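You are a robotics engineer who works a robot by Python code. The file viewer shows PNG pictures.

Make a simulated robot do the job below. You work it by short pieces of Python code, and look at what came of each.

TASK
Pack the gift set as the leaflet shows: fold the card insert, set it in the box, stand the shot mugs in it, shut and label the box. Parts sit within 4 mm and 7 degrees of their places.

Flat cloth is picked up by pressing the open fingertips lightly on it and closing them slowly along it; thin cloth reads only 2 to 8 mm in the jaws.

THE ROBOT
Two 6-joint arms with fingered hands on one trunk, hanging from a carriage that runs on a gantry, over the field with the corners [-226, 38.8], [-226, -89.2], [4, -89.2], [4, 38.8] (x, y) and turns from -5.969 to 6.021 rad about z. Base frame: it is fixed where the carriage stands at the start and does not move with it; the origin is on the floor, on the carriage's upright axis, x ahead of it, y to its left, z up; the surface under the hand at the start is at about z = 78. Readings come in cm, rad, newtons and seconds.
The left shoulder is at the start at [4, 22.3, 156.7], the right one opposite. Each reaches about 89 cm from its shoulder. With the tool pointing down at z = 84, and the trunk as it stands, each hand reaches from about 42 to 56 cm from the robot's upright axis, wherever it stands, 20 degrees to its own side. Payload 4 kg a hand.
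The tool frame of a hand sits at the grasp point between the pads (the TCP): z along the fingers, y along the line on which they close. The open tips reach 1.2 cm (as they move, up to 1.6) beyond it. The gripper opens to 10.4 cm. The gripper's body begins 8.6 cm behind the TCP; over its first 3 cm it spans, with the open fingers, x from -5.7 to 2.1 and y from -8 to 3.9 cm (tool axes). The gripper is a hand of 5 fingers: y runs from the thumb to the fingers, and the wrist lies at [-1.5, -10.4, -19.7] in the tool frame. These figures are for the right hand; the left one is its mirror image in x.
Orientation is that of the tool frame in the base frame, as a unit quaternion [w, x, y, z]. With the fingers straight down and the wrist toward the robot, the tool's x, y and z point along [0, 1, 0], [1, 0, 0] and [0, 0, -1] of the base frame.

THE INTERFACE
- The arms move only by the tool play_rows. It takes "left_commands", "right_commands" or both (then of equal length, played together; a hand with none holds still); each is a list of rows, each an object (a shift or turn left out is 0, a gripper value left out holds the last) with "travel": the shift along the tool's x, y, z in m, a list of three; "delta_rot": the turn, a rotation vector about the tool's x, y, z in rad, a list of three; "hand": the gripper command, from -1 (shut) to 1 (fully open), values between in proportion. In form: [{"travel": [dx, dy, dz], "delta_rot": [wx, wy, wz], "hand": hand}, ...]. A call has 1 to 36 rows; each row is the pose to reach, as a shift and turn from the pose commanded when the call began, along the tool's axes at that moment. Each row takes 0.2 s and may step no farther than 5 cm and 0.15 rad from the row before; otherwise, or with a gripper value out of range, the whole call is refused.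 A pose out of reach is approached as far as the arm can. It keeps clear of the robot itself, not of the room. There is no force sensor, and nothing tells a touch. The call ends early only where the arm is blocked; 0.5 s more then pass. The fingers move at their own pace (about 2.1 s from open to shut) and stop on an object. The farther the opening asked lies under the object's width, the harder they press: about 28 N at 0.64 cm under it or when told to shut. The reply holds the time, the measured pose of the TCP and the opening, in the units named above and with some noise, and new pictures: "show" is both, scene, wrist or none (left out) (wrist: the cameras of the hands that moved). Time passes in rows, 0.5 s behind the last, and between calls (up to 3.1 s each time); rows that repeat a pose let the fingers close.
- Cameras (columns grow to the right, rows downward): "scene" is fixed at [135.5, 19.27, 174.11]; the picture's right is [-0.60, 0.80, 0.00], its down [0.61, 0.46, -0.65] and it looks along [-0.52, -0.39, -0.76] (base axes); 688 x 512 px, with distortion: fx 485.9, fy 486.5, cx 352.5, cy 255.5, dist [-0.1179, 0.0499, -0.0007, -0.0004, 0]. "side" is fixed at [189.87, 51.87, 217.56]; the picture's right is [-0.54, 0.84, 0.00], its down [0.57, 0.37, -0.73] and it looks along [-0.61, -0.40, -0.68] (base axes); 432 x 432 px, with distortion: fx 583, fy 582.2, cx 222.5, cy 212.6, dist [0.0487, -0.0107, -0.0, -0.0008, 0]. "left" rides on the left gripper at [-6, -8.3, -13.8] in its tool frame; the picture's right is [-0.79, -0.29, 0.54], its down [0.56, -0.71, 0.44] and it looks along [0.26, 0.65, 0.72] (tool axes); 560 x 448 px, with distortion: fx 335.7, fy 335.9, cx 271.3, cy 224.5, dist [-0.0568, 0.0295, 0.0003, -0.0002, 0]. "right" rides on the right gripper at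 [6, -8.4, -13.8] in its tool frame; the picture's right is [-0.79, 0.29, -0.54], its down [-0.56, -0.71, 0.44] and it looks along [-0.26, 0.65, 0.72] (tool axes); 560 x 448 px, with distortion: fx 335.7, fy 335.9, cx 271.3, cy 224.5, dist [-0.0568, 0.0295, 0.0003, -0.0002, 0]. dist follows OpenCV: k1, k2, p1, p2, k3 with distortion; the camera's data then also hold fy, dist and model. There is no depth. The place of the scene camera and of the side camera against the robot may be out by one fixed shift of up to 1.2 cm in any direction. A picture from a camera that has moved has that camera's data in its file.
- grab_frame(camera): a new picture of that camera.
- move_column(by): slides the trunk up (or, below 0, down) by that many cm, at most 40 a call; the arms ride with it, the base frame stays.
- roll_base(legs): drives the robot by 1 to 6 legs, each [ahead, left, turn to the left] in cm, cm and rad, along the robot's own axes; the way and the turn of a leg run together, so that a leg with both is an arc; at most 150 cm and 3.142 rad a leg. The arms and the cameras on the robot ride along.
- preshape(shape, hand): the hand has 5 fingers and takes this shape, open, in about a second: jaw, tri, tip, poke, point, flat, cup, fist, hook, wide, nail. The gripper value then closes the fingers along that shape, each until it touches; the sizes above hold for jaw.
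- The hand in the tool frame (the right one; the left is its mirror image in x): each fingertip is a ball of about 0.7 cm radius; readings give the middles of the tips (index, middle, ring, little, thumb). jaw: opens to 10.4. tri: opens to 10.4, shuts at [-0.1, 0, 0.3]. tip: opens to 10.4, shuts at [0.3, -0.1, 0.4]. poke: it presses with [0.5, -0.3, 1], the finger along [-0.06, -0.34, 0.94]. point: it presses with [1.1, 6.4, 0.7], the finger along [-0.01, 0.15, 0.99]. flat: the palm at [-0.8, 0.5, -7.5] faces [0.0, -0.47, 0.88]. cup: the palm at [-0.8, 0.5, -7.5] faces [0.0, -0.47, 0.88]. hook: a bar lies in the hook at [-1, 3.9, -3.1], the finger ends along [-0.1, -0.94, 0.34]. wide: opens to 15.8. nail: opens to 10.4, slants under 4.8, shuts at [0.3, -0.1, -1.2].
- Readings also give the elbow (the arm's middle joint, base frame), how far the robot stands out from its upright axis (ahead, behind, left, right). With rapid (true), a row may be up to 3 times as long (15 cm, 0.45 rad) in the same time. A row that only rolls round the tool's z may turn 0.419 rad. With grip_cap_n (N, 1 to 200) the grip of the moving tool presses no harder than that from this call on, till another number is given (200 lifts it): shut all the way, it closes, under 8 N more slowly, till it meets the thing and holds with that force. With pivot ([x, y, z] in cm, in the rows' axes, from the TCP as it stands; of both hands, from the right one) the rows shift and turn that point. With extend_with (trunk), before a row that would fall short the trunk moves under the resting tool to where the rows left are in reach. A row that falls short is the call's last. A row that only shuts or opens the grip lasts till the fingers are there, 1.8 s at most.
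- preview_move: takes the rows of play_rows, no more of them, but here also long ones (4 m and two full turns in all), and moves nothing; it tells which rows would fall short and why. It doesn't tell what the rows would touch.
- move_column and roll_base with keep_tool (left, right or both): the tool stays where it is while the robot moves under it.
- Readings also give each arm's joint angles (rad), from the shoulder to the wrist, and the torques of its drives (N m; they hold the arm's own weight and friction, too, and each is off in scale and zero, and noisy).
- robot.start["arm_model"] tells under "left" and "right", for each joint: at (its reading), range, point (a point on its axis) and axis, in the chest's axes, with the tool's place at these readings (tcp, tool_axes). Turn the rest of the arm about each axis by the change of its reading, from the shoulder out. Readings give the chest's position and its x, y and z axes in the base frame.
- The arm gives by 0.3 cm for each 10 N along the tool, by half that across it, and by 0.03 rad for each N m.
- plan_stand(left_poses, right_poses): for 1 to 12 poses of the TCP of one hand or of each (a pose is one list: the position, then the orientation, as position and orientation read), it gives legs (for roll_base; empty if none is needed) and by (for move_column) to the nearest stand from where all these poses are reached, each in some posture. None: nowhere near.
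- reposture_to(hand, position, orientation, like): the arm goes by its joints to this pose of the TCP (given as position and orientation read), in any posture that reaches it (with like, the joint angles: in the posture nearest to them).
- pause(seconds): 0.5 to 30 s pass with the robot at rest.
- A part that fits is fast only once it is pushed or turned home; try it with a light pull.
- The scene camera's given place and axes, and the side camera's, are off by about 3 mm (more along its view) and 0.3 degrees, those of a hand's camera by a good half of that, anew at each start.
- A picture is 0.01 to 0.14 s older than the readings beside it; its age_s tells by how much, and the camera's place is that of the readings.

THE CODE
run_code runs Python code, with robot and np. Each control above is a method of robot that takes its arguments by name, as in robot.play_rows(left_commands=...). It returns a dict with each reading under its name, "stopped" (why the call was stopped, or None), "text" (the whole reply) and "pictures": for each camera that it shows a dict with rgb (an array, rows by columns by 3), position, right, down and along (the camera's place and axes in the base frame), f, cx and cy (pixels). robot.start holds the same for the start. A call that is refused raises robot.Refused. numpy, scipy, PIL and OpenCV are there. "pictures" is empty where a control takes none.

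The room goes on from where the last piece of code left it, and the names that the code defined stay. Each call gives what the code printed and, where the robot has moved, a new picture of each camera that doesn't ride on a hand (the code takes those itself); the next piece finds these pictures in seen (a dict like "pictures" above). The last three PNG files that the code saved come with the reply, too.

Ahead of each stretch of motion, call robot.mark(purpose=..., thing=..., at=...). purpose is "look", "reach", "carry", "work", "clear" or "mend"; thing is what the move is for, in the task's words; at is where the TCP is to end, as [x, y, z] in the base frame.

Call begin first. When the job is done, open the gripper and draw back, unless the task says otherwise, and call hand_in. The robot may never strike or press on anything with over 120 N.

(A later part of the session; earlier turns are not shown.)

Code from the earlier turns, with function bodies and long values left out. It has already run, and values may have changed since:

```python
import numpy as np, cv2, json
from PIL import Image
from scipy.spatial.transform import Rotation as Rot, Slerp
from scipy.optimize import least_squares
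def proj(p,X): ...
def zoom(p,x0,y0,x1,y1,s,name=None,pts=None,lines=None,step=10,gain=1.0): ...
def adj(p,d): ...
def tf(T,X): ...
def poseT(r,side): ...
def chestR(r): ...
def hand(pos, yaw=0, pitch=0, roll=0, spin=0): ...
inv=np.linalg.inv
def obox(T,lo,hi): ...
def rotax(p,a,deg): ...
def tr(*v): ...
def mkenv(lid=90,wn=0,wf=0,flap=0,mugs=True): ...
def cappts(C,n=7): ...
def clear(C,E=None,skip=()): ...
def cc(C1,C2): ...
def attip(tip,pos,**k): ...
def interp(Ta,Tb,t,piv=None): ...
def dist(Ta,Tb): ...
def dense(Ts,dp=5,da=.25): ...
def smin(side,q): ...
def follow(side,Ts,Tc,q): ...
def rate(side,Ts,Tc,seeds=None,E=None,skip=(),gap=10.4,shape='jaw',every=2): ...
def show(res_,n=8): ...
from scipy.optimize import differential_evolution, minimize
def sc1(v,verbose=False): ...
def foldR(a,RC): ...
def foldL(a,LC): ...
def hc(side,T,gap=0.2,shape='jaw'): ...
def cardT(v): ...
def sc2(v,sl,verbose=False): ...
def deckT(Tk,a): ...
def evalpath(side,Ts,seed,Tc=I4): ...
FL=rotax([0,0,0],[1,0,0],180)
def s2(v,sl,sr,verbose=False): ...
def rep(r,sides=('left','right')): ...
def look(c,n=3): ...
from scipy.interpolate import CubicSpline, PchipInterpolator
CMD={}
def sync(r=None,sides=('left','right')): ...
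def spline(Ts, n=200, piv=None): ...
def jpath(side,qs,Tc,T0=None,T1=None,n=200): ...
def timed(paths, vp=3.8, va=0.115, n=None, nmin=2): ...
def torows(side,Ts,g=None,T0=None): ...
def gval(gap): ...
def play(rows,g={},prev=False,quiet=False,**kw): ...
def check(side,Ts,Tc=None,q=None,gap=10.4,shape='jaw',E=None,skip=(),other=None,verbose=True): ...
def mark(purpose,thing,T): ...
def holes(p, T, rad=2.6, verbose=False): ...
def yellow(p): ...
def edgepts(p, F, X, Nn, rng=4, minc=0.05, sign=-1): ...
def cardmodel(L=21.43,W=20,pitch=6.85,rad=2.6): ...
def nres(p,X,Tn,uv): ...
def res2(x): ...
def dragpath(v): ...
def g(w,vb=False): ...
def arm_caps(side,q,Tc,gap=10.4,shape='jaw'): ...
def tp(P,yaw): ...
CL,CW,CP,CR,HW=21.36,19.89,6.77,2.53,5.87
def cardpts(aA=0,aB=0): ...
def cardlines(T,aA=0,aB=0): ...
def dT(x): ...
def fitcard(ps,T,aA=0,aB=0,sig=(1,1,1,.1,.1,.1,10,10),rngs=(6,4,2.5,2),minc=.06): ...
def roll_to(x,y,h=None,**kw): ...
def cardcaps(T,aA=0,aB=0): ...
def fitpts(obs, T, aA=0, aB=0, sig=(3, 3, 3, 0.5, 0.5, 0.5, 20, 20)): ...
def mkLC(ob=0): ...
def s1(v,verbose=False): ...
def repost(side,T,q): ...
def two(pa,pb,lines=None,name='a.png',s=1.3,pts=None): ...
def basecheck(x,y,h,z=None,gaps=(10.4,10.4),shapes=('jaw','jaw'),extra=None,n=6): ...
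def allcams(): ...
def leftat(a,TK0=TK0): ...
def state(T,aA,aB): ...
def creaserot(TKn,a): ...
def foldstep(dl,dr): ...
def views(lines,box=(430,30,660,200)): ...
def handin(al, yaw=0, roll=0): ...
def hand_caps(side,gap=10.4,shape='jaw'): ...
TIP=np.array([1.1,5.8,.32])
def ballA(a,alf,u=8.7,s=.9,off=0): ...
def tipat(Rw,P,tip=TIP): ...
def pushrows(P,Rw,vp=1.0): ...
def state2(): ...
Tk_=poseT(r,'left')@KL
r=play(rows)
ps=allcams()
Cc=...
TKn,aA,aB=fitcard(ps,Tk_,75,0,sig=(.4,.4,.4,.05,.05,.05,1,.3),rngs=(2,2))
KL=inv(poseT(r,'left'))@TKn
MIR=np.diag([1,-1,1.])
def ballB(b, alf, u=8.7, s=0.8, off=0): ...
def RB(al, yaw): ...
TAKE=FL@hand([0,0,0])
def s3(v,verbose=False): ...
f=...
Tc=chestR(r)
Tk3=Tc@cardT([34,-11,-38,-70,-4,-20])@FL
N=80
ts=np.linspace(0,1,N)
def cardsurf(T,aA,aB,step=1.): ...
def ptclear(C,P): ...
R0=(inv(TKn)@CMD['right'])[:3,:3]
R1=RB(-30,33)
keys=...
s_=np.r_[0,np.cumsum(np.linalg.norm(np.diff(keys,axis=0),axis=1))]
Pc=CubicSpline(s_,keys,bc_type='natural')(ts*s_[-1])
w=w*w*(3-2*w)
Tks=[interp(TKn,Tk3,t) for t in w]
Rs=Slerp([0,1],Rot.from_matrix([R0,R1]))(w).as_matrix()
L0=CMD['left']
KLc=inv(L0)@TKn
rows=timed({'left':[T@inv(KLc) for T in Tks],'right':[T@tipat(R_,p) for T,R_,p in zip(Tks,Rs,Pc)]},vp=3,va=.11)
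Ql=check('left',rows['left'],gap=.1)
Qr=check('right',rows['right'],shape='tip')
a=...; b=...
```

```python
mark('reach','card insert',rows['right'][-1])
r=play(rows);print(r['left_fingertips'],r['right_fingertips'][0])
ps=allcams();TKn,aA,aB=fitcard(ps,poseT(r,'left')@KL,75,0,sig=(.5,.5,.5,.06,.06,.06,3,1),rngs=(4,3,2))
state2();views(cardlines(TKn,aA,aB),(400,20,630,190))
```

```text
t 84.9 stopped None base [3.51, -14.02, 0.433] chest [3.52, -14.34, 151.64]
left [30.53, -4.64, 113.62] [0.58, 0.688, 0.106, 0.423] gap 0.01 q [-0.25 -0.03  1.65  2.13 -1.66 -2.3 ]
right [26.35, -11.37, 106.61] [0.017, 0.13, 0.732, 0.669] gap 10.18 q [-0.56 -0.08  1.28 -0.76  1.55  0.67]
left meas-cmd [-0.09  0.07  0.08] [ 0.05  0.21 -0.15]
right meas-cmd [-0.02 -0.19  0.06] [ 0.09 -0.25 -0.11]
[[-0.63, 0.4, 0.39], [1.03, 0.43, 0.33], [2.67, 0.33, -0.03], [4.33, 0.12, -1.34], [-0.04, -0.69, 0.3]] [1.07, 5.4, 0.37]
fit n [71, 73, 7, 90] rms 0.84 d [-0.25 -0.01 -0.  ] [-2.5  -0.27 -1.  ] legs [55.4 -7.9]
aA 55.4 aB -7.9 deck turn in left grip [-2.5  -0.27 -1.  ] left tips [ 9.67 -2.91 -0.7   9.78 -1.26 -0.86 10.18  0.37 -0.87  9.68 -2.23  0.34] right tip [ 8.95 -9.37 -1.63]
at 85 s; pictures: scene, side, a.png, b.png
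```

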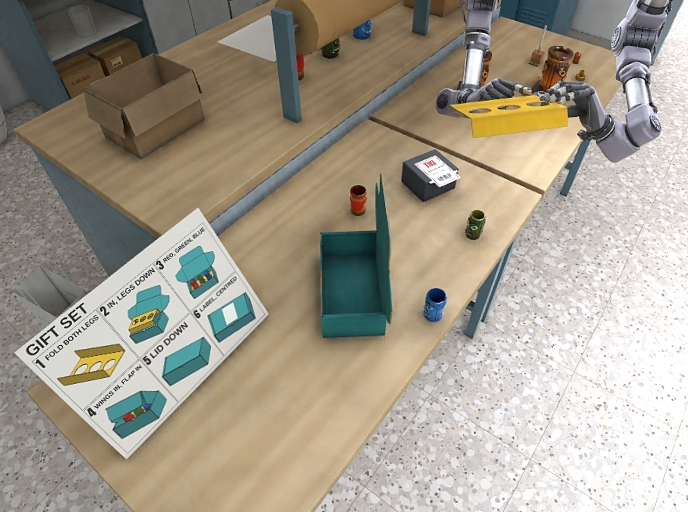

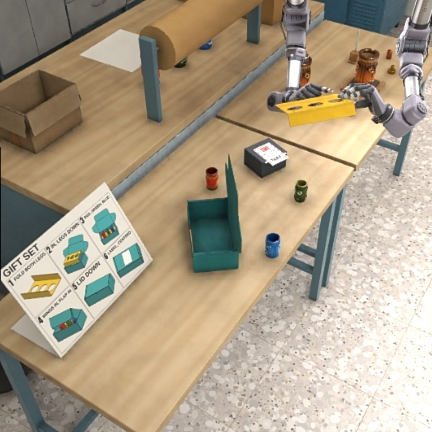

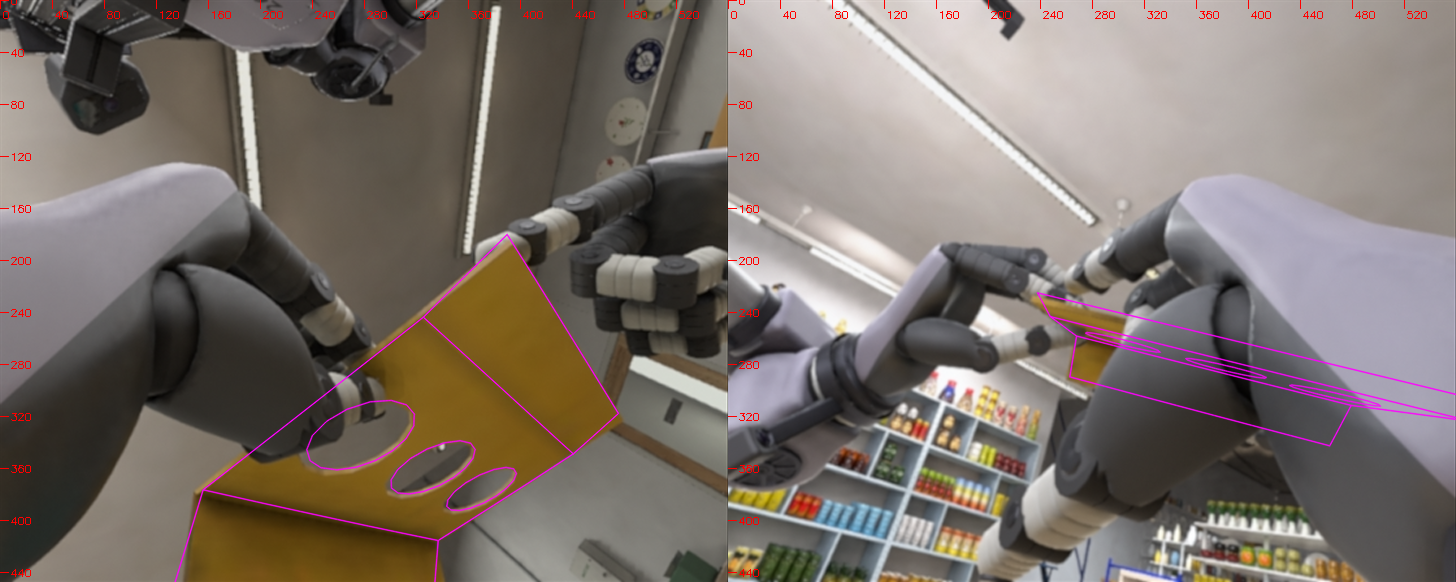

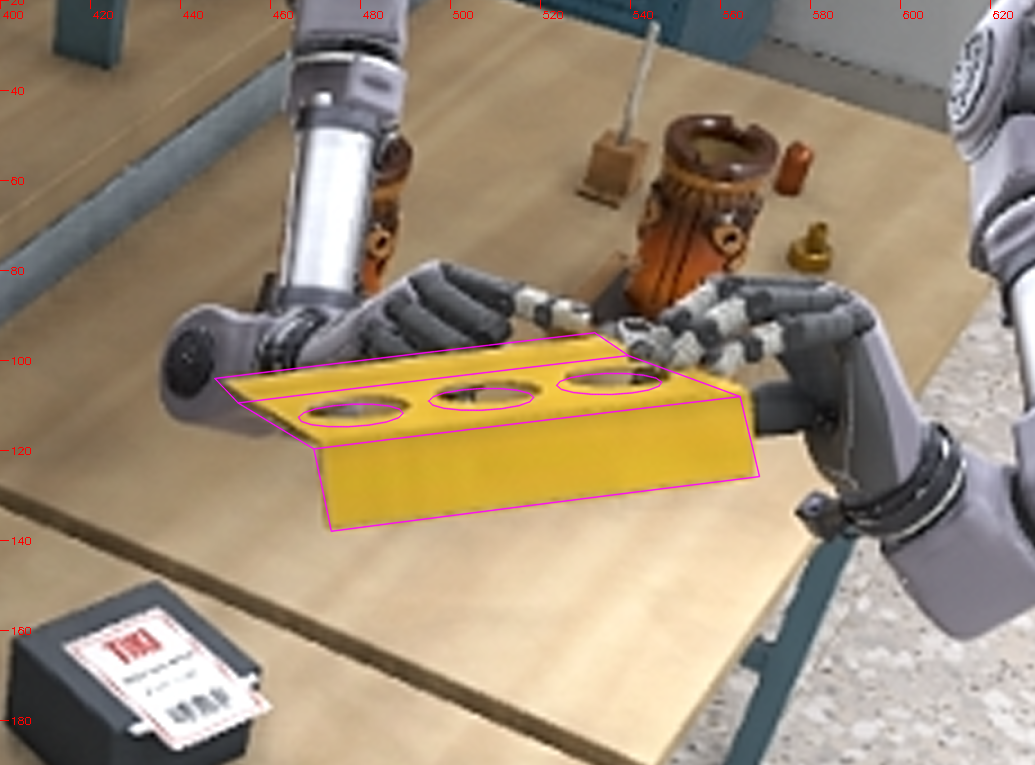

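```python
TH=.21
def cardpts2(p,T,aA,aB):
    X,Nn,Tn=cardmodel(CL,CW,CP,CR);U=np.tile([0,0,1.],(len(X),1));pan=np.zeros(len(X),int)
    for s,a in((1,aA),(-1,aB)):
        m=cardmodel(CL,CW,CP,CR)[0][:,1]*s>HW;R_=rotax([0,s*HW,0],[1,0,0],s*a);X[m]=tf(R_,X[m]);pan[m]=s
        for A in(Nn,Tn,U):A[m]=A[m]@R_[:3,:3].T
    c=tf(inv(T),p['position']);sg=np.sign(((c-X)*U).sum(1));return X+U*sg[:,None]*TH/2,Nn,Tn
def fitcard2(ps,T,aA,aB,sig=(.5,.5,.5,.06,.06,.06,10,10),rngs=(4,3,2,2),minc=.06,cs=.25):
    n=len(ps);x=np.r_[np.zeros(6),aA,aB,np.zeros(3*n)];x0=x.copy();sig=np.r_[sig,np.full(3*n,cs)]
    cam=lambda i,x:adj(ps[i],np.r_[x[8+3*i:11+3*i],0,0,0])
    Y=[yellow(p) for p in ps]
    for rng in rngs:
        Tc_=T@dT(x);E=[]
        for i in range(n):
            p=cam(i,x);X,Nn,Tn=cardpts2(p,Tc_,*x[6:8]);sc_=max(1,p['f']/np.linalg.norm(p['position']-T[:3,3])/6)
            E.append(edgepts(p,Y[i],tf(Tc_,X),Nn@Tc_[:3,:3].T,rng=rng*min(sc_,2.5),minc=minc)+(sc_,))
        def rs(x):
            Tc_=T@dT(x);o=[]
            for i,(uv,ok,s) in enumerate(E):
                p=cam(i,x);X,Nn,Tn=cardpts2(p,Tc_,*x[6:8]);o.append(nres(p,tf(Tc_,X),Tn@Tc_[:3,:3].T,uv)[ok]/(.6*s**.6))
            return np.concatenate(o+[(x-x0)/sig])
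        f=least_squares(rs,x,loss='cauchy',x_scale=np.r_[1,1,1,.1,.1,.1,5,5,np.ones(3*n)],max_nfev=15);x=f.x
    print('fit n',[int(e[1].sum()) for e in E],'rms %.2f'%np.sqrt(np.mean(np.minimum(f.fun**2,9))),'d',x[:3],np.degrees(x[3:6]),'legs',x[6:8],'camshift',x[8:])
    return T@dT(x),x[6],x[7]
for a0 in(62,75):
    TKn,aA,aB=fitcard2([ps[0],ps[1],ps[3]],poseT(r,'left')@KL,a0,0)
state2();zoom(ps[0],440,85,590,145,8,'a.png',lines=cardlines(TKn,aA,aB))
```

```text
fit n [85, 74, 101] rms 0.69 d [-0.24 -0.08 -0.01] [-1.95 -0.64 -0.95] legs [56.65 -5.25] camshift [ 0.    0.05 -0.04 -0.19  0.34 -0.01  0.12 -0.38  0.06]
fit n [85, 75, 101] rms 0.72 d [-0.24 -0.08 -0.02] [-2.01 -0.64 -0.96] legs [56.98 -5.49] camshift [ 0.    0.04 -0.03 -0.21  0.34 -0.02  0.13 -0.38  0.06]
aA 57.0 aB -5.5 deck turn in left grip [-2.01 -0.64 -0.96] left tips [ 9.66 -2.85 -0.72  9.77 -1.2  -0.9  10.17  0.43 -0.92  9.68 -2.16  0.31] right tip [ 8.92 -9.32 -1.59]
at 85 s; pictures: a.png
```

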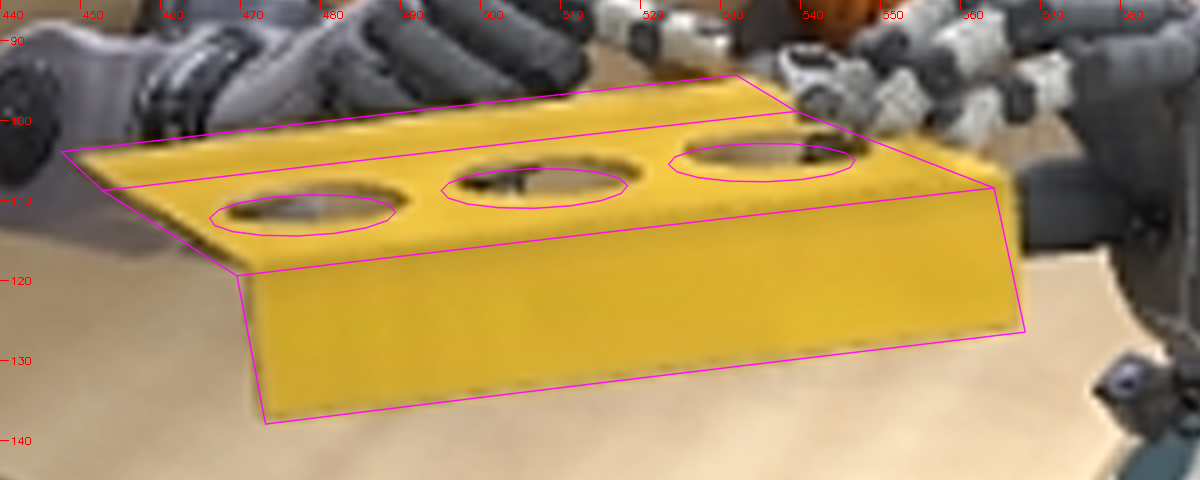

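```python
Tk_=poseT(r,'left')@KL
for ang in(55,65,75,85):
    E=[[s*CL/2,HW+4.08*np.cos(np.radians(ang)),4.08*np.sin(np.radians(ang))] for s in(-1,1)];Cc=[[s*CL/2,HW,0] for s in(-1,1)]
    d=[proj(ps[i],tf(Tk_,E))-proj(ps[i],tf(Tk_,Cc)) for i in(0,3)]
    print(ang,d[0].ravel(),'left cam slopes',d[1][:,0]/d[1][:,1])
a=zoom(ps[0],440,85,590,145,7);b=zoom(ps[3],120,350,370,448,4.2);Image.fromarray(np.vstack([a,b])).save('a.png')
```

```text
55 [ 3.56 18.52  3.9  18.07] left cam slopes [-0.04 -0.28]
65 [ 2.62 19.33  2.36 18.93] left cam slopes [ 0.1  -0.19]
75 [ 1.61 19.54  0.77 19.21] left cam slopes [ 0.24 -0.09]
85 [ 0.57 19.17 -0.83 18.91] left cam slopes [0.4  0.02]
at 85 s; pictures: a.png
```

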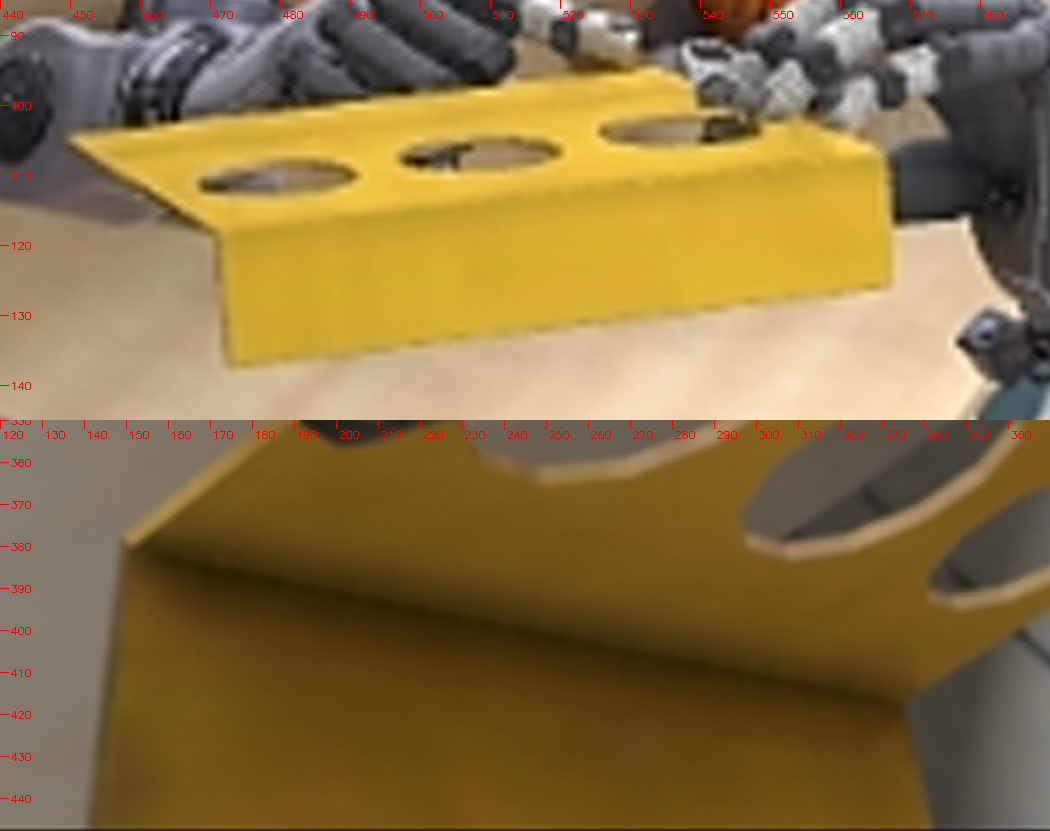

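```python
Rw=CMD['right'][:3,:3].copy();TIP=np.array([1.07,5.45,.37])
Tt=Tk_@rotax([0,-2.3,0],[1,0,0],-5)   # the deck gives a little in the pinch
rows=pushrows([tf(Tk_,ballB(0,-90,u=8.9,s=.95))]+[tf(Tt,ballB(b,-90,u=8.9,s=.95)) for b in np.linspace(10,56,7)],Rw,vp=.9)
mark('work','card insert',tipat(Rw,tf(Tk_,ballB(150,-90))))
r=play(rows);print(r['left_fingertips'],r['right_fingertips'][0],r['left_joint torques'])
ps=allcams();TKn,aA,aB=fitcard(ps,poseT(r,'left')@KL@rotax([0,-2.3,0],[1,0,0],-5),73,52,sig=(.5,.5,.5,.1,.1,.06,.3,10),rngs=(6,4,3,2))
state2();views(cardlines(TKn,aA,aB),(400,20,630,190))
```

```text
t 86.7 stopped None base [3.51, -14.02, 0.433] chest [3.52, -14.34, 151.63]
right [27.77, -9.21, 103.17] [0.018, 0.128, 0.73, 0.672] gap 10.0 q [-0.42 -0.09  1.05 -0.78  1.62  0.59]
right meas-cmd [-0.03 -0.15  0.01] [ 0.48 -0.54 -0.04]
[[-0.47, 0.01, 0.3], [0.98, 0.39, 0.39], [2.59, 0.71, 0.04], [4.33, 0.12, -1.34], [0.2, -1.0, 0.29]] [1.11, 5.93, 0.3] [2.34, -3.21, 1.63, 7.66, 1.9, -1.56, 0.56]
fit n [8, 16, 2, 20] rms 0.98 d [ 0.47  0.01 -0.55] [ 0.76 -0.29  2.76] legs [73.   55.19]
aA 73.0 aB 55.2 deck turn in left grip [-4.24 -0.17  2.77] left tips [ 8.82 -3.32  0.34  8.9  -1.9  -0.13  9.43 -0.35 -0.5   8.81 -2.6   1.31] right tip [ 8.03 -9.03  2.27]
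at 87 s; pictures: scene, side, a.png, b.png
```

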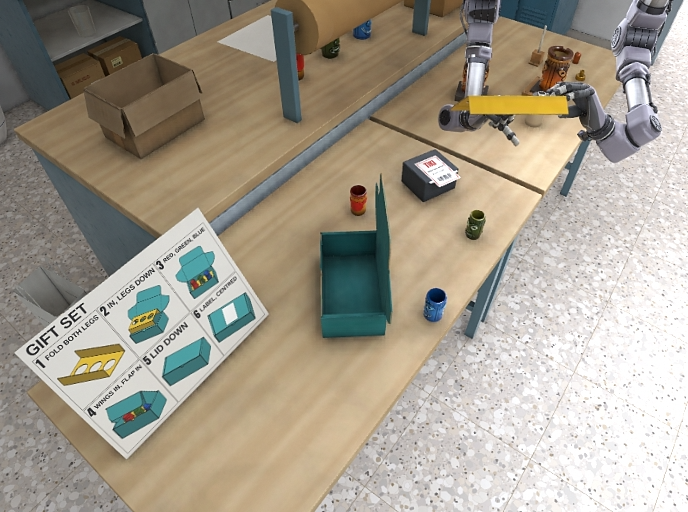

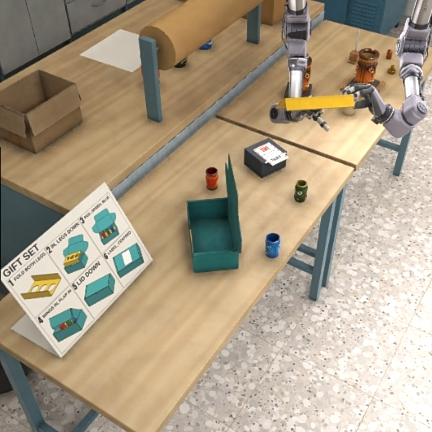

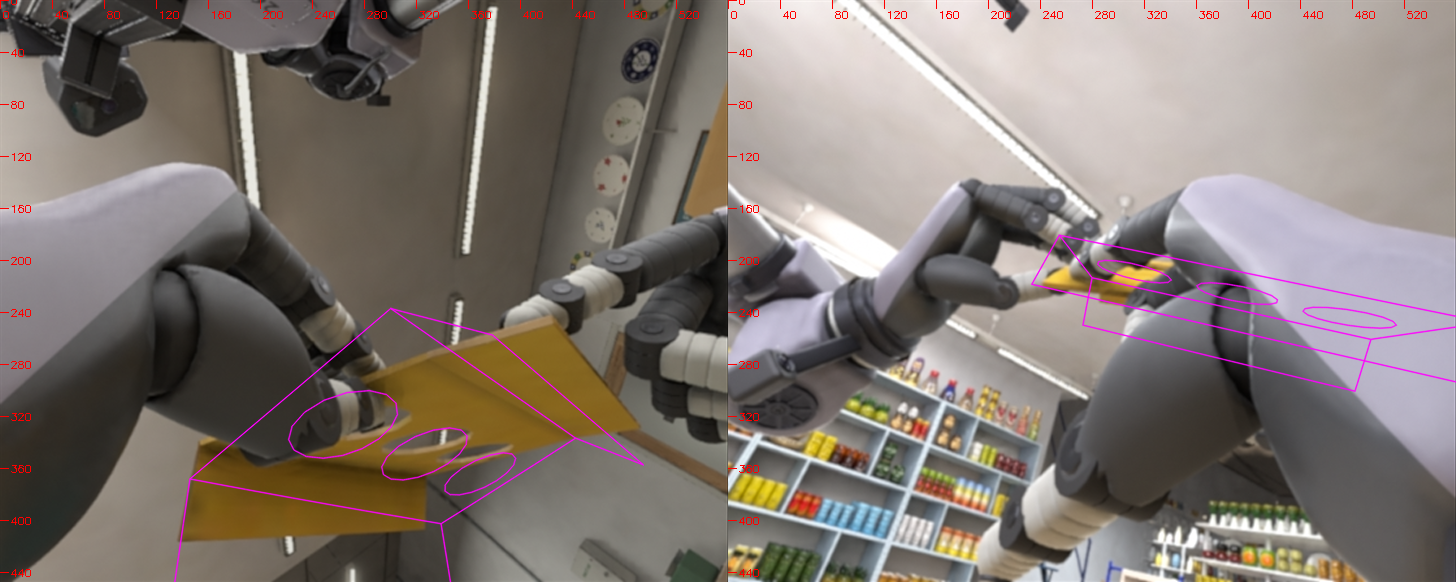

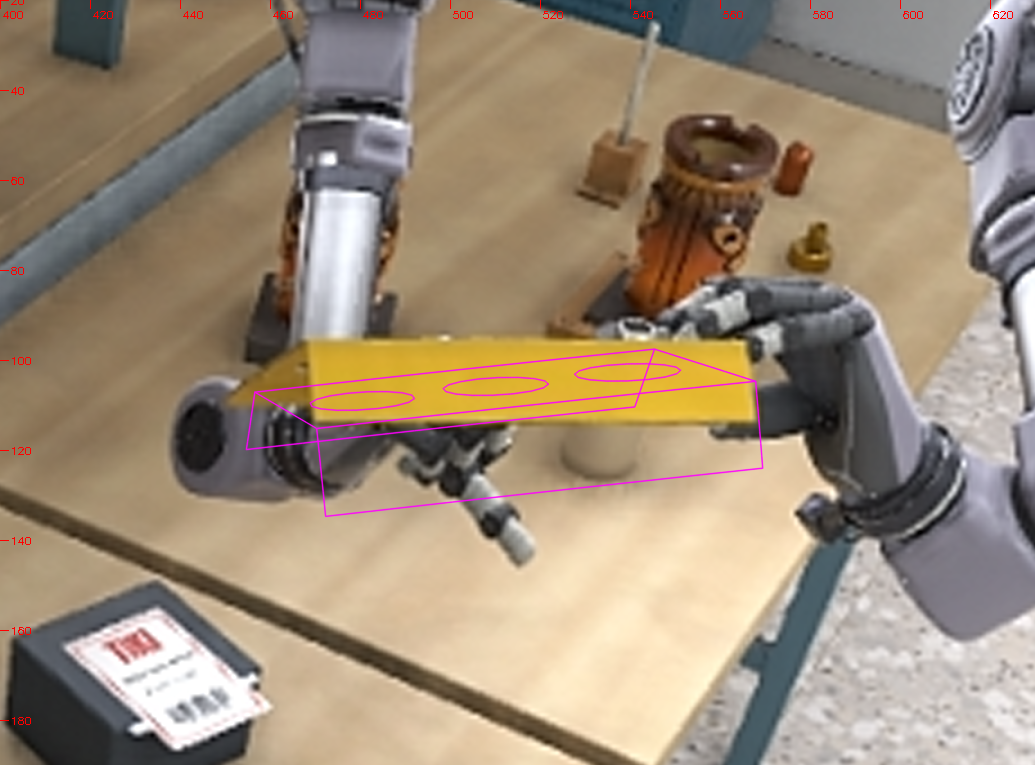

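```python
T_,a_,b_=fitpts([(ps[3],('e',1,-1),(428,246)),(ps[3],('e',-1,-1),(492,329)),(ps[3],('c',1,1),(152,340)),(ps[3],('e',1,1),(138,416)),(ps[3],('e',-1,1),(327,408)),(ps[3],('c',-1,1),(326,370)),
(ps[0],('e',-1,1),(469.3,113.5)),(ps[0],('e',1,1),(567.7,113.7)),(ps[0],('c',-1,1),(468.5,95.8)),(ps[0],('c',1,1),(566,95.8)),(ps[0],('e',-1,-1),(450,110.5))],Tk_@rotax([0,-2.3,0],[1,0,0],20),73,12)
TKn,aA,aB=T_,a_,b_;state2();print(r['left_position'],r['left_orientation'])
zoom(ps[3],120,170,560,448,2.6,'a.png',lines=cardlines(TKn,aA,aB),step=20)
```

```text
pts res [-0.5  0.   0.   0.1  1.6 -1.2  0.4  0.7 -0.9 -0.1  0.4 -5.4  1.7  1.6  0.6  1.7  1.   0.7  0.3  1.4  0.   0.5] legs [77.74  2.39]
aA 77.7 aB 2.4 deck turn in left grip [-22.62  -6.69   1.09] left tips [ 9.24 -2.83 -0.82  9.25 -1.33 -0.81  9.71  0.28 -0.72  9.32 -2.45  0.33] right tip [ 8.75 -8.89 -0.74]
[30.75, -4.51, 113.53] [0.578, 0.688, 0.103, 0.427]
at 87 s; pictures: a.png
```

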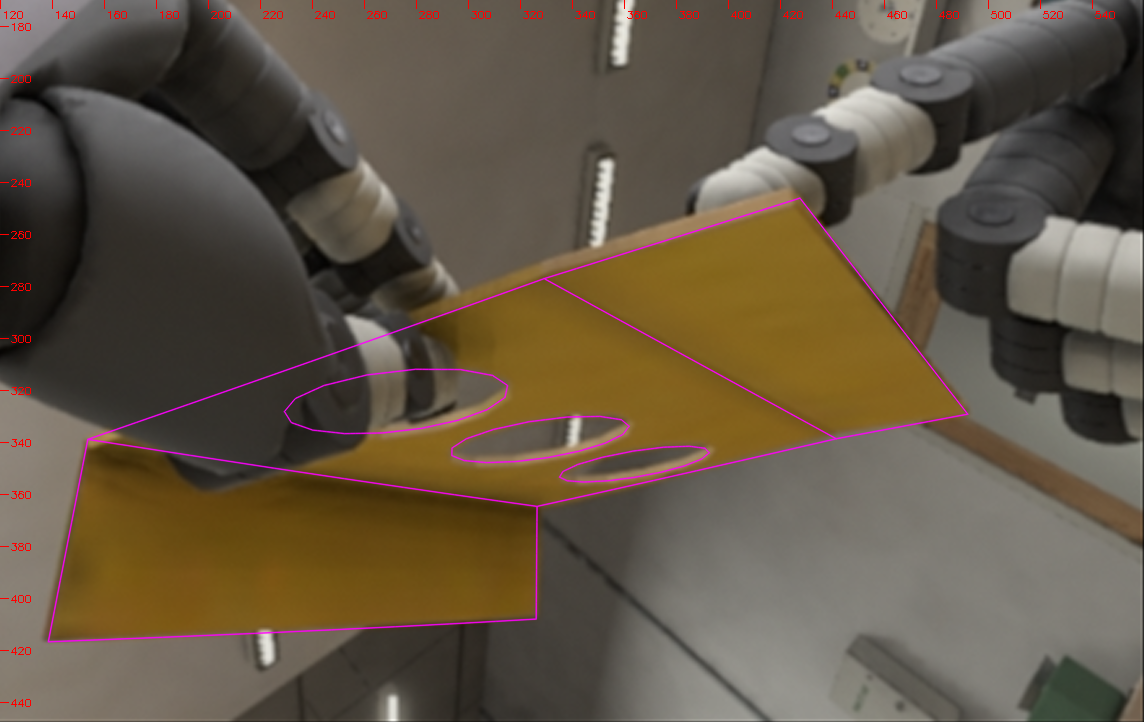

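```python
cur=tf(CMD['right'],TIP);dv=TKn[:3,:3]
rows=pushrows([cur+dv@np.array([.1,-.35,.4]),cur+dv@np.array([.2,-.4,1.35])],Rw,vp=.6)
r=play(rows);print(r['left_fingertips'],r['right_fingertips'][0],r['left_joint torques'])
ps=allcams();zoom(ps[3],120,170,560,448,2.6,'a.png',lines=cardlines(TKn,aA,aB),step=20)
```

```text
t 88.0 stopped None base [3.51, -14.02, 0.433] chest [3.52, -14.34, 151.63]
right [28.15, -8.73, 101.76] [0.019, 0.129, 0.728, 0.673] gap 9.94 q [-0.37 -0.1   0.95 -0.78  1.65  0.55]
right meas-cmd [ 0.   -0.23  0.22] [ 0.7  -0.56 -0.23]
[[-0.52, -0.34, 0.3], [0.98, 0.45, 0.27], [2.61, 0.96, 0.06], [4.33, 0.12, -1.34], [0.21, -1.16, 0.28]] [1.06, 5.73, 0.34] [3.56, -4.28, 1.63, 9.14, 3.06, -1.46, 0.61]
at 88 s; pictures: scene, side, a.png
```

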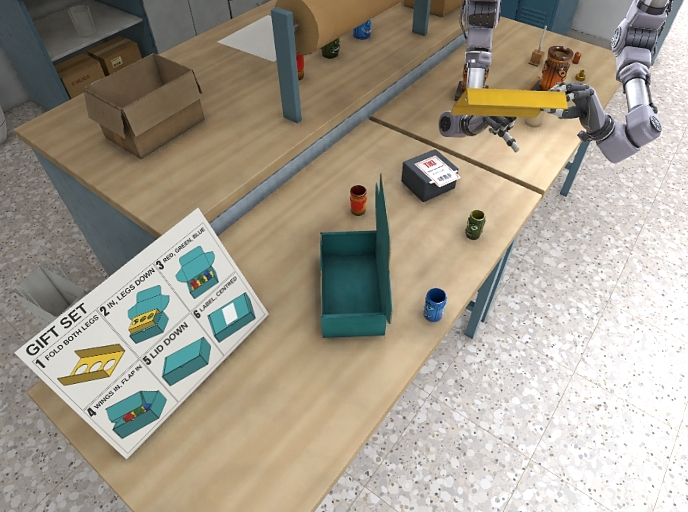

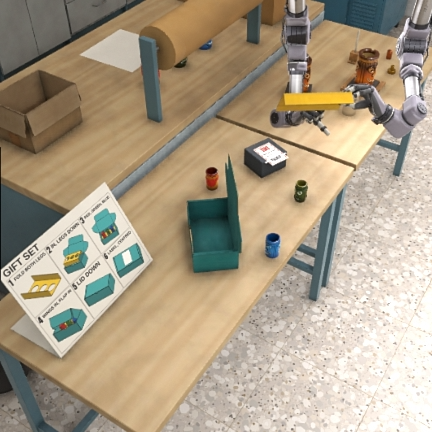

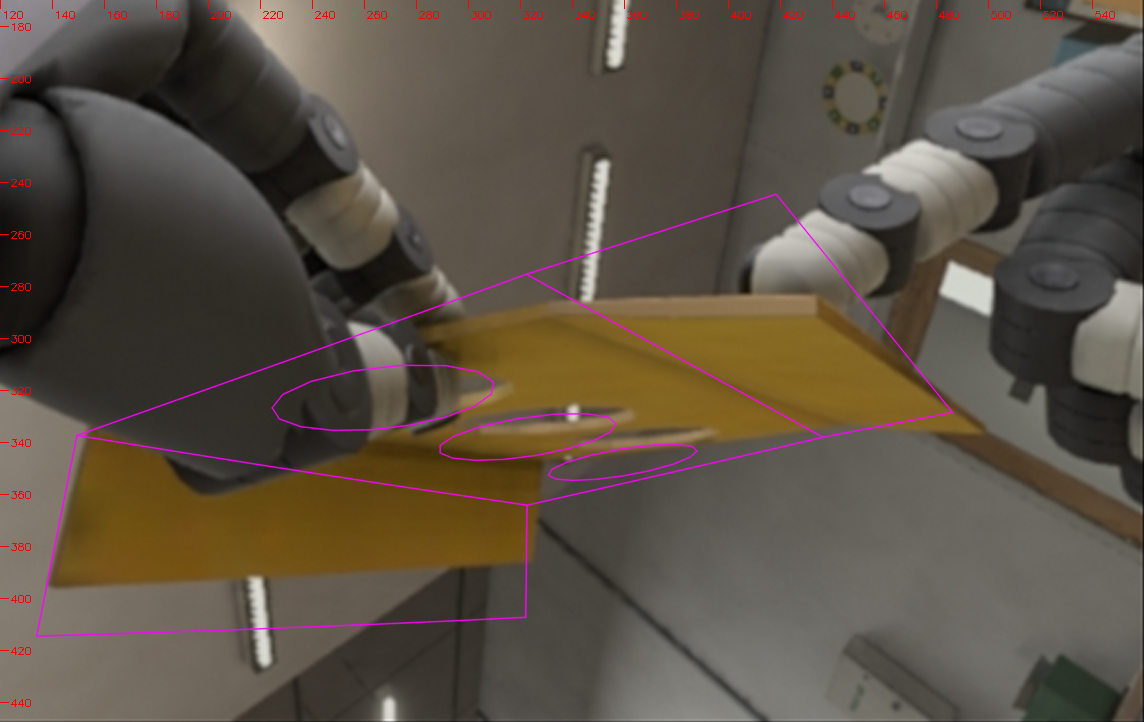

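```python
T_,a_,b_=fitpts([(ps[3],('e',1,-1),(435,287.5)),(ps[3],('e',-1,-1),(499,336)),(ps[3],('c',1,-1),(333,289)),(ps[3],('e',1,1),(138,395)),(ps[3],('e',-1,1),(324.5,385.5)),(ps[3],('h',0),(334,331.5)),(ps[3],('h',-1),(367,338)),
(ps[0],('e',-1,1),(468.5,104)),(ps[0],('e',1,1),(567.5,108)),(ps[0],('e',-1,-1),(451.5,113))],TKn@rotax([0,-2.3,0],[1,0,0],8),75,10)
TKn,aA,aB=T_,a_,b_;state2();print(r['left_position'],r['left_orientation'],r['right_joint torques'])
views(cardlines(TKn,aA,aB),(420,60,600,170))
```

```text
pts res [ 0.6  0.1  0.6 -0.6 -0.9  0.   0.3 -0.3 -4.5  0.4 -3.1 -0.3  0.2 -0.1 -1.1  0.8 -0.6  1.1 -2.9  1.6] legs [64.65 11.25]
aA 64.7 aB 11.3 deck turn in left grip [-28.43  -9.15   2.98] left tips [ 9.54 -2.97 -0.78  9.7  -1.3  -1.   10.07  0.38 -0.93  9.7  -2.59  0.23] right tip [ 9.06 -9.32 -0.04]
[30.58, -4.71, 113.33] [0.576, 0.689, 0.102, 0.428] [0.06, -1.75, -0.27, 3.47, -0.33, -1.12, 0.02]
at 88 s; pictures: a.png, b.png
```

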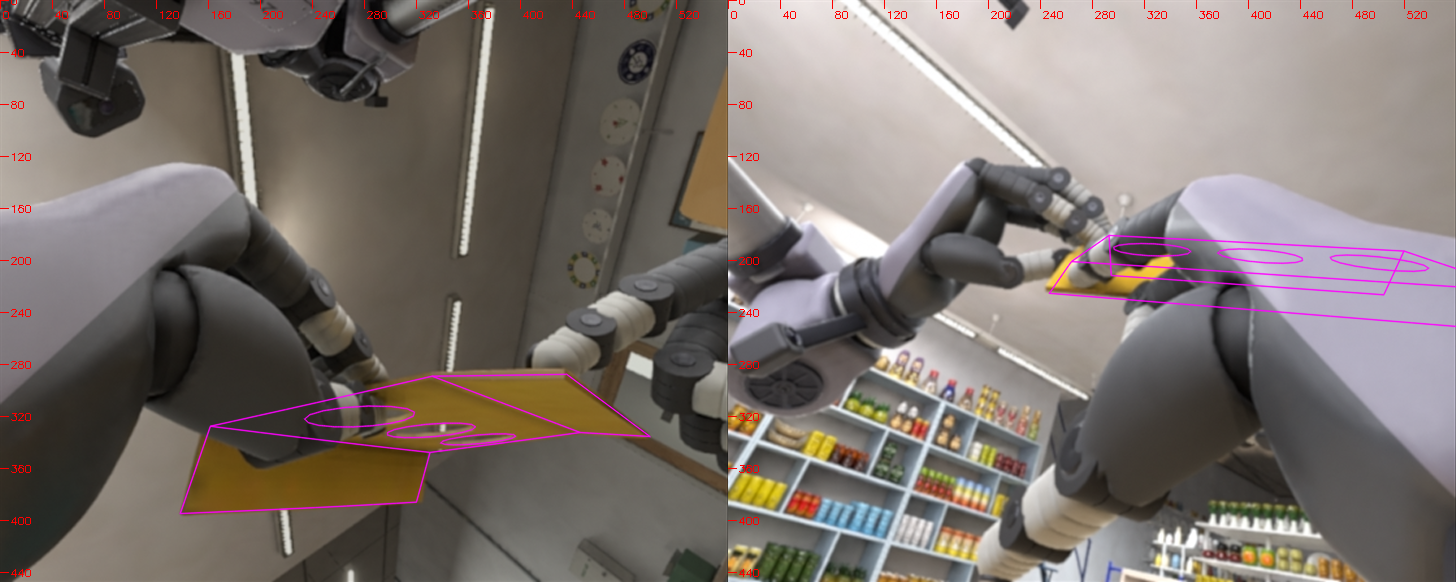

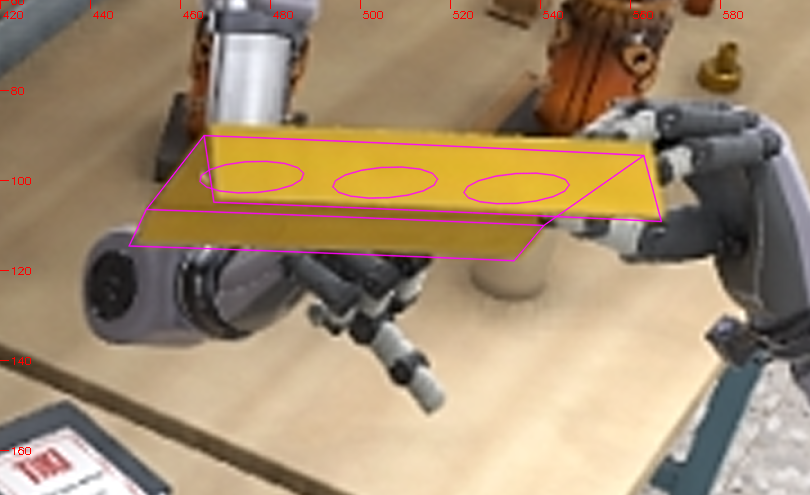

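```python
TIP=np.array([1.07,5.7,.35])
def untw(T,d): return T@rotax([9.5,-2.3,0],[1,0,0],d)
rows=pushrows([tf(untw(TKn,4*t),ballB(b,-90,u=9.1,s=.75+.4*t)) for b,t in zip(np.linspace(20,62,6),np.linspace(.15,1,6))],Rw,vp=.8)
check('right',rows['right'],shape='tip')
r=play(rows);print(r['left_fingertips'],r['right_fingertips'][0],r['left_joint torques'])
ps=allcams();T_=untw(TKn,4)
zoom(ps[3],120,170,560,448,2.6,'a.png',lines=cardlines(T_,73,62),step=20);zoom(ps[0],420,60,600,170,6,'b.png',lines=cardlines(T_,73,62),step=20)
```

```text
right n 4 ikerr 0.01 margin 0.30 smin 6.9 maxstep 0.02 clear (2.9, 'wristB', 'printer', 2) other None qend [-0.32 -0.1   0.91 -0.78  1.62  0.56]
t 89.3 stopped None base [3.51, -14.02, 0.433] chest [3.52, -14.34, 151.63]
right [29.58, -7.82, 101.48] [0.02, 0.126, 0.726, 0.675] gap 9.98 q [-0.32 -0.1   0.9  -0.77  1.65  0.55]
right meas-cmd [-0.24 -0.36  0.09] [ 1.01 -0.91 -0.08]
[[-0.52, -0.52, 0.08], [1.02, 0.51, 0.4], [2.71, 1.34, -0.04], [4.33, 0.12, -1.34], [0.4, -1.36, 0.4]] [1.05, 5.37, 0.37] [-0.3, -4.12, 1.62, 8.04, 2.12, -2.47, 1.14]
at 89 s; pictures: scene, side, a.png, b.png
```

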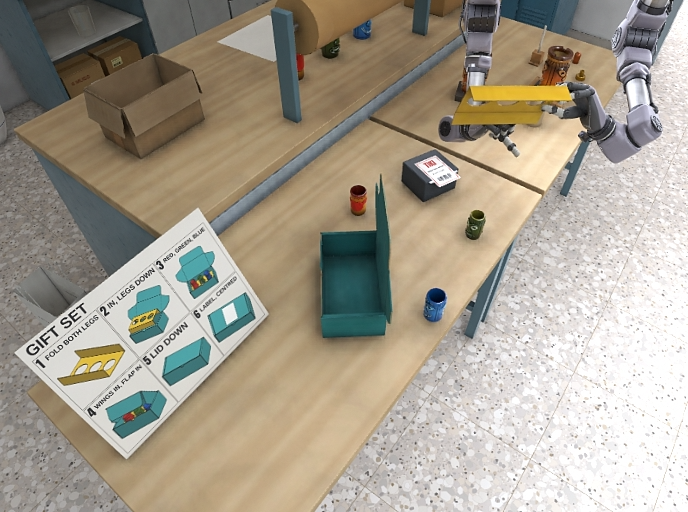

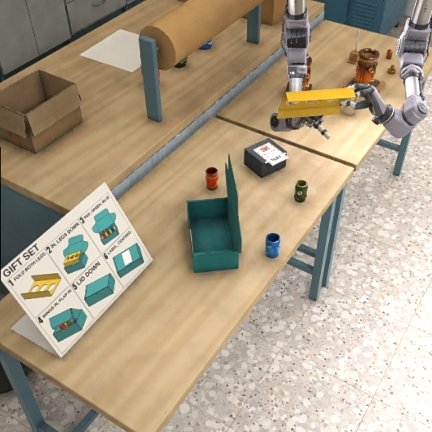

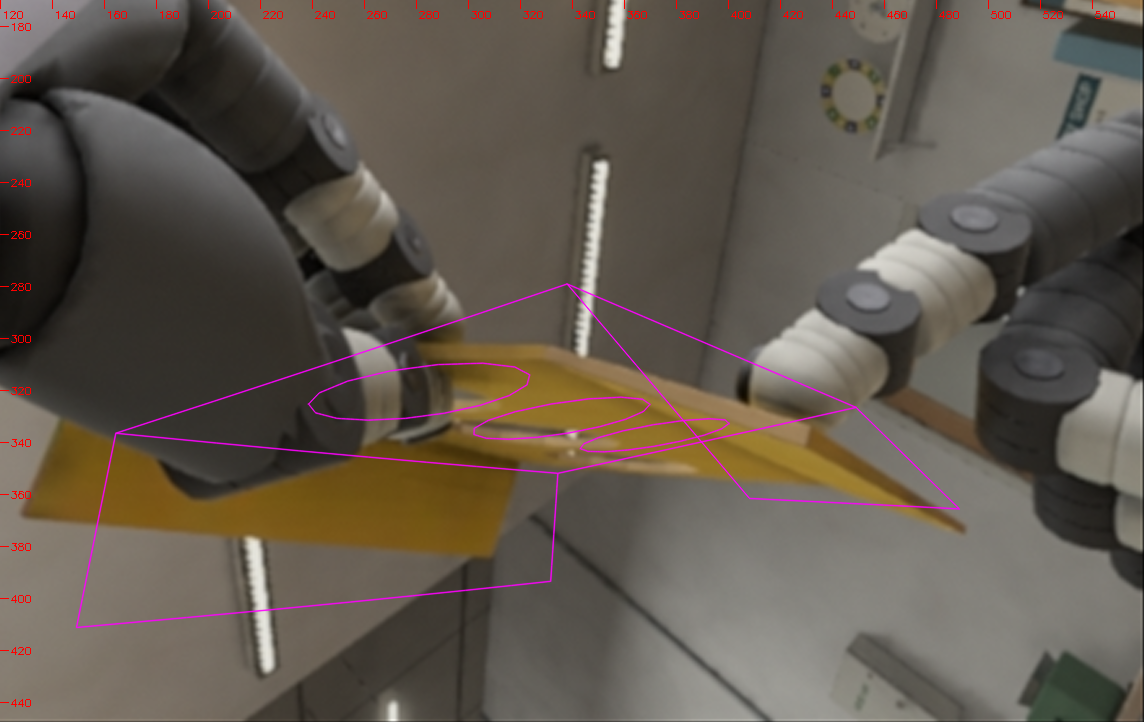

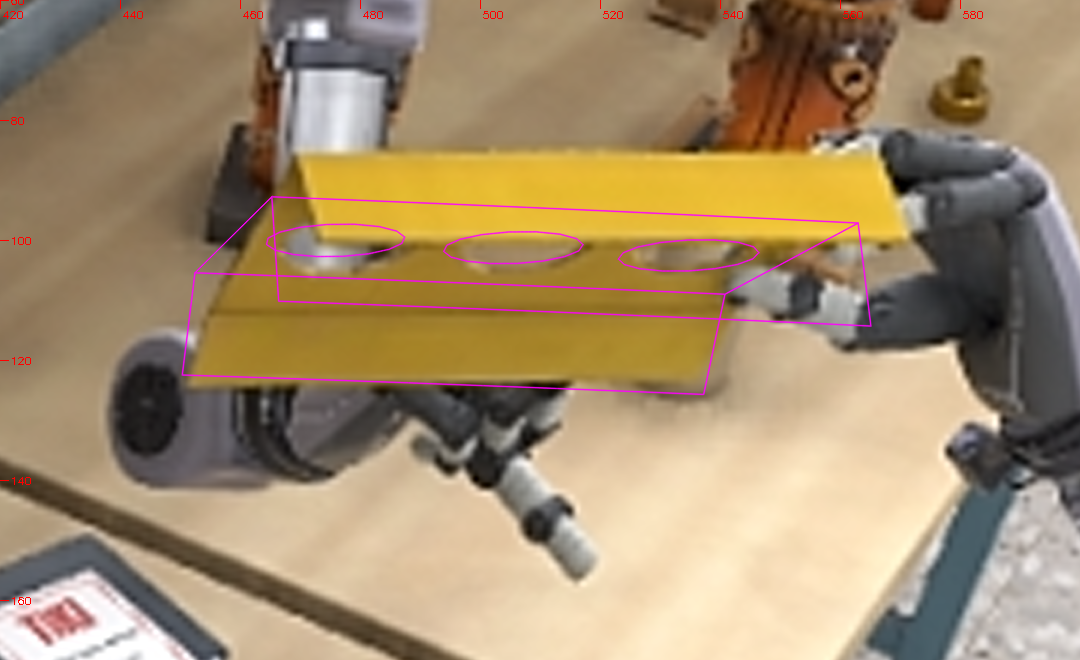

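```python
T_,a_,b_=fitpts([(ps[3],('e',1,-1),(431,337)),(ps[3],('e',-1,-1),(491,373.5)),(ps[3],('c',1,-1),(331,304.5)),(ps[3],('e',1,1),(128.5,368)),(ps[3],('e',-1,1),(309,384)),
(ps[0],('e',-1,1),(474.5,100)),(ps[0],('e',1,1),(571.3,99.7)),(ps[0],('e',-1,-1),(451,124.3)),(ps[0],('c',-1,1),(469.5,86)),(ps[0],('c',1,1),(566,86)),(ps[0],('c',-1,-1),(455.5,112)),(ps[0],('c',1,-1),(541.3,111.5))],untw(TKn,-10),73,25)
TKn,aA,aB=T_,a_,b_;state2();print(r['left_position'],r['left_orientation'],r['right_joint torques'])
views(cardlines(TKn,aA,aB),(420,60,600,170))
```

```text
pts res [ 0.5  0.2 -0.3 -0.3 -2.3 -0.5  0.5 -0.3 -1.2 -0.8 -1.2  1.7 -0.   1.9 -0.3  0.5 -0.   1.1 -0.2  1.3 -0.9  0.9  0.8  0.9] legs [74.05 15.85]
aA 74.1 aB 15.8 deck turn in left grip [-38.29  -6.53  -0.88] left tips [ 9.56 -3.19 -0.78  9.3  -1.33 -0.86  9.82  0.53 -0.73  9.31 -2.82  0.43] right tip [ 8.98 -9.45  0.12]
[30.85, -4.59, 113.43] [0.574, 0.689, 0.099, 0.432] [5.36, -3.39, -0.25, 5.34, -0.08, -1.6, 0.01]
at 89 s; pictures: a.png, b.png
```

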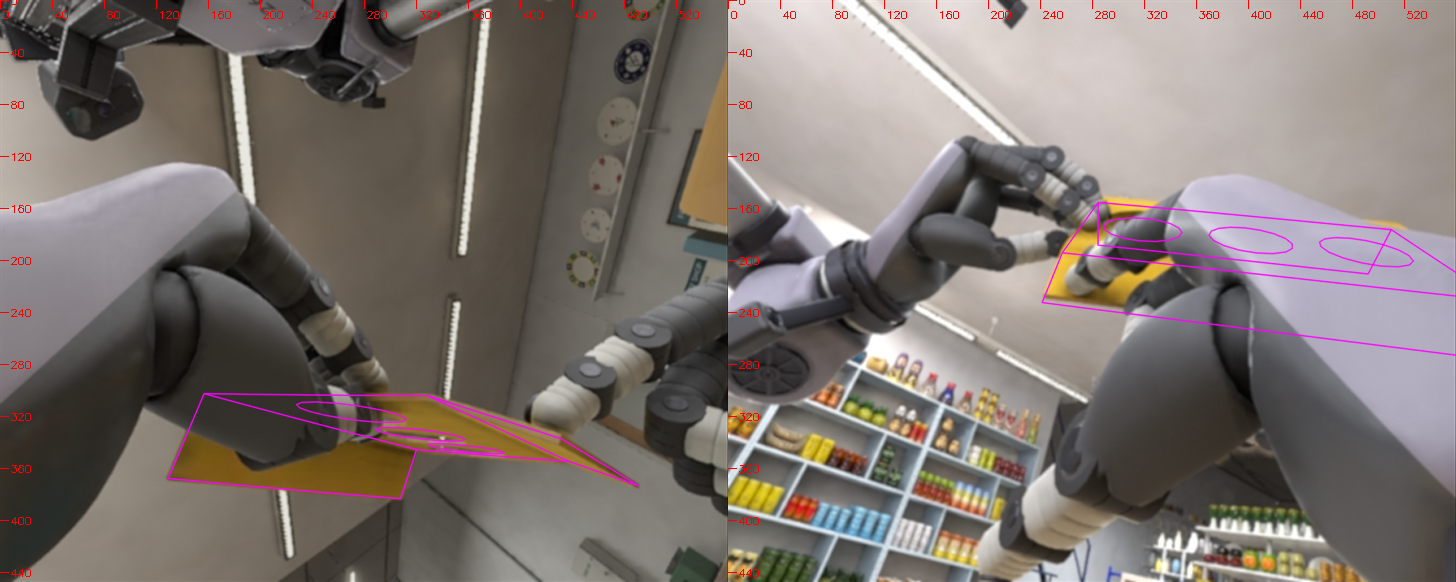

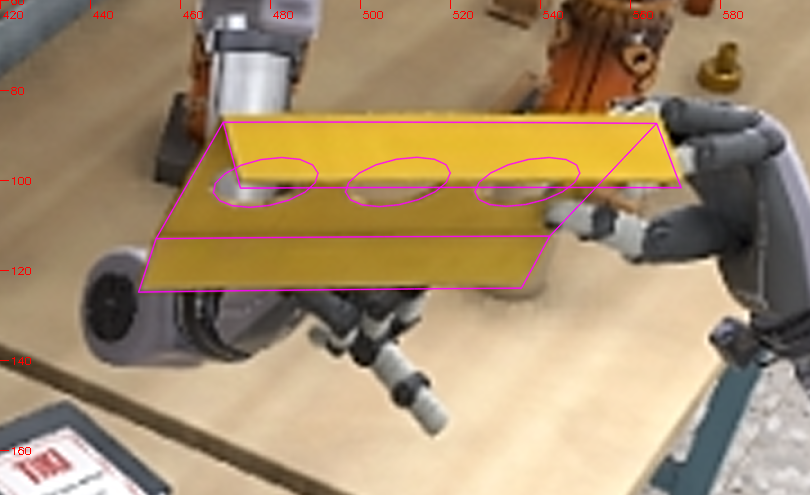

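```python
cur=tf(poseT(r,'right'),r['right_fingertips'][0]);c0=tf(CMD['right'],TIP)
d_=tf(untw(TKn,-5),ballB(28,-90,u=9.0,s=.7))-tf(TKn,ballB(16,-90,u=9.0,s=.6));print(inv(TKn)[:3,:3]@d_)
rows=pushrows([c0+d_],Rw,vp=.6);check('right',rows['right'],shape='tip')
r=play(rows);print(r['left_fingertips'],r['right_fingertips'][0],r['left_joint torques'],r['right_joint torques'])
ps=allcams();T_=untw(TKn,-5)
zoom(ps[3],100,230,560,448,2.5,'a.png',lines=cardlines(T_,73,28),step=20);zoom(ps[0],420,60,600,170,6,'b.png',lines=cardlines(T_,73,28),step=20)
```

```text
[0.  0.3 1.3]
right n 4 ikerr 0.01 margin 0.30 smin 6.6 maxstep 0.02 clear (2.2, 'wristB', 'printer', 3) other None qend [-0.28 -0.11  0.86 -0.78  1.63  0.55]
t 90.6 stopped None base [3.51, -14.02, 0.433] chest [3.51, -14.34, 151.63]
right [30.95, -6.73, 100.87] [0.016, 0.128, 0.732, 0.669] gap 9.87 q [-0.27 -0.1   0.86 -0.78  1.63  0.55]
right meas-cmd [ 0.16 -0.12 -0.02] [ 0.11 -0.32  0.14]
[[-0.58, 0.7, 0.5], [1.02, 0.09, 0.14], [2.53, 0.25, -0.44], [4.33, 0.12, -1.34], [-1.77, 1.08, -0.62]] [0.91, 4.39, 0.57] [2.68, -3.32, 1.67, 7.56, 1.6, -0.53, 0.21] [1.78, -2.46, -0.35, 5.53, -0.1, 0.75, 0.12]
at 91 s; pictures: scene, side, a.png, b.png
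```

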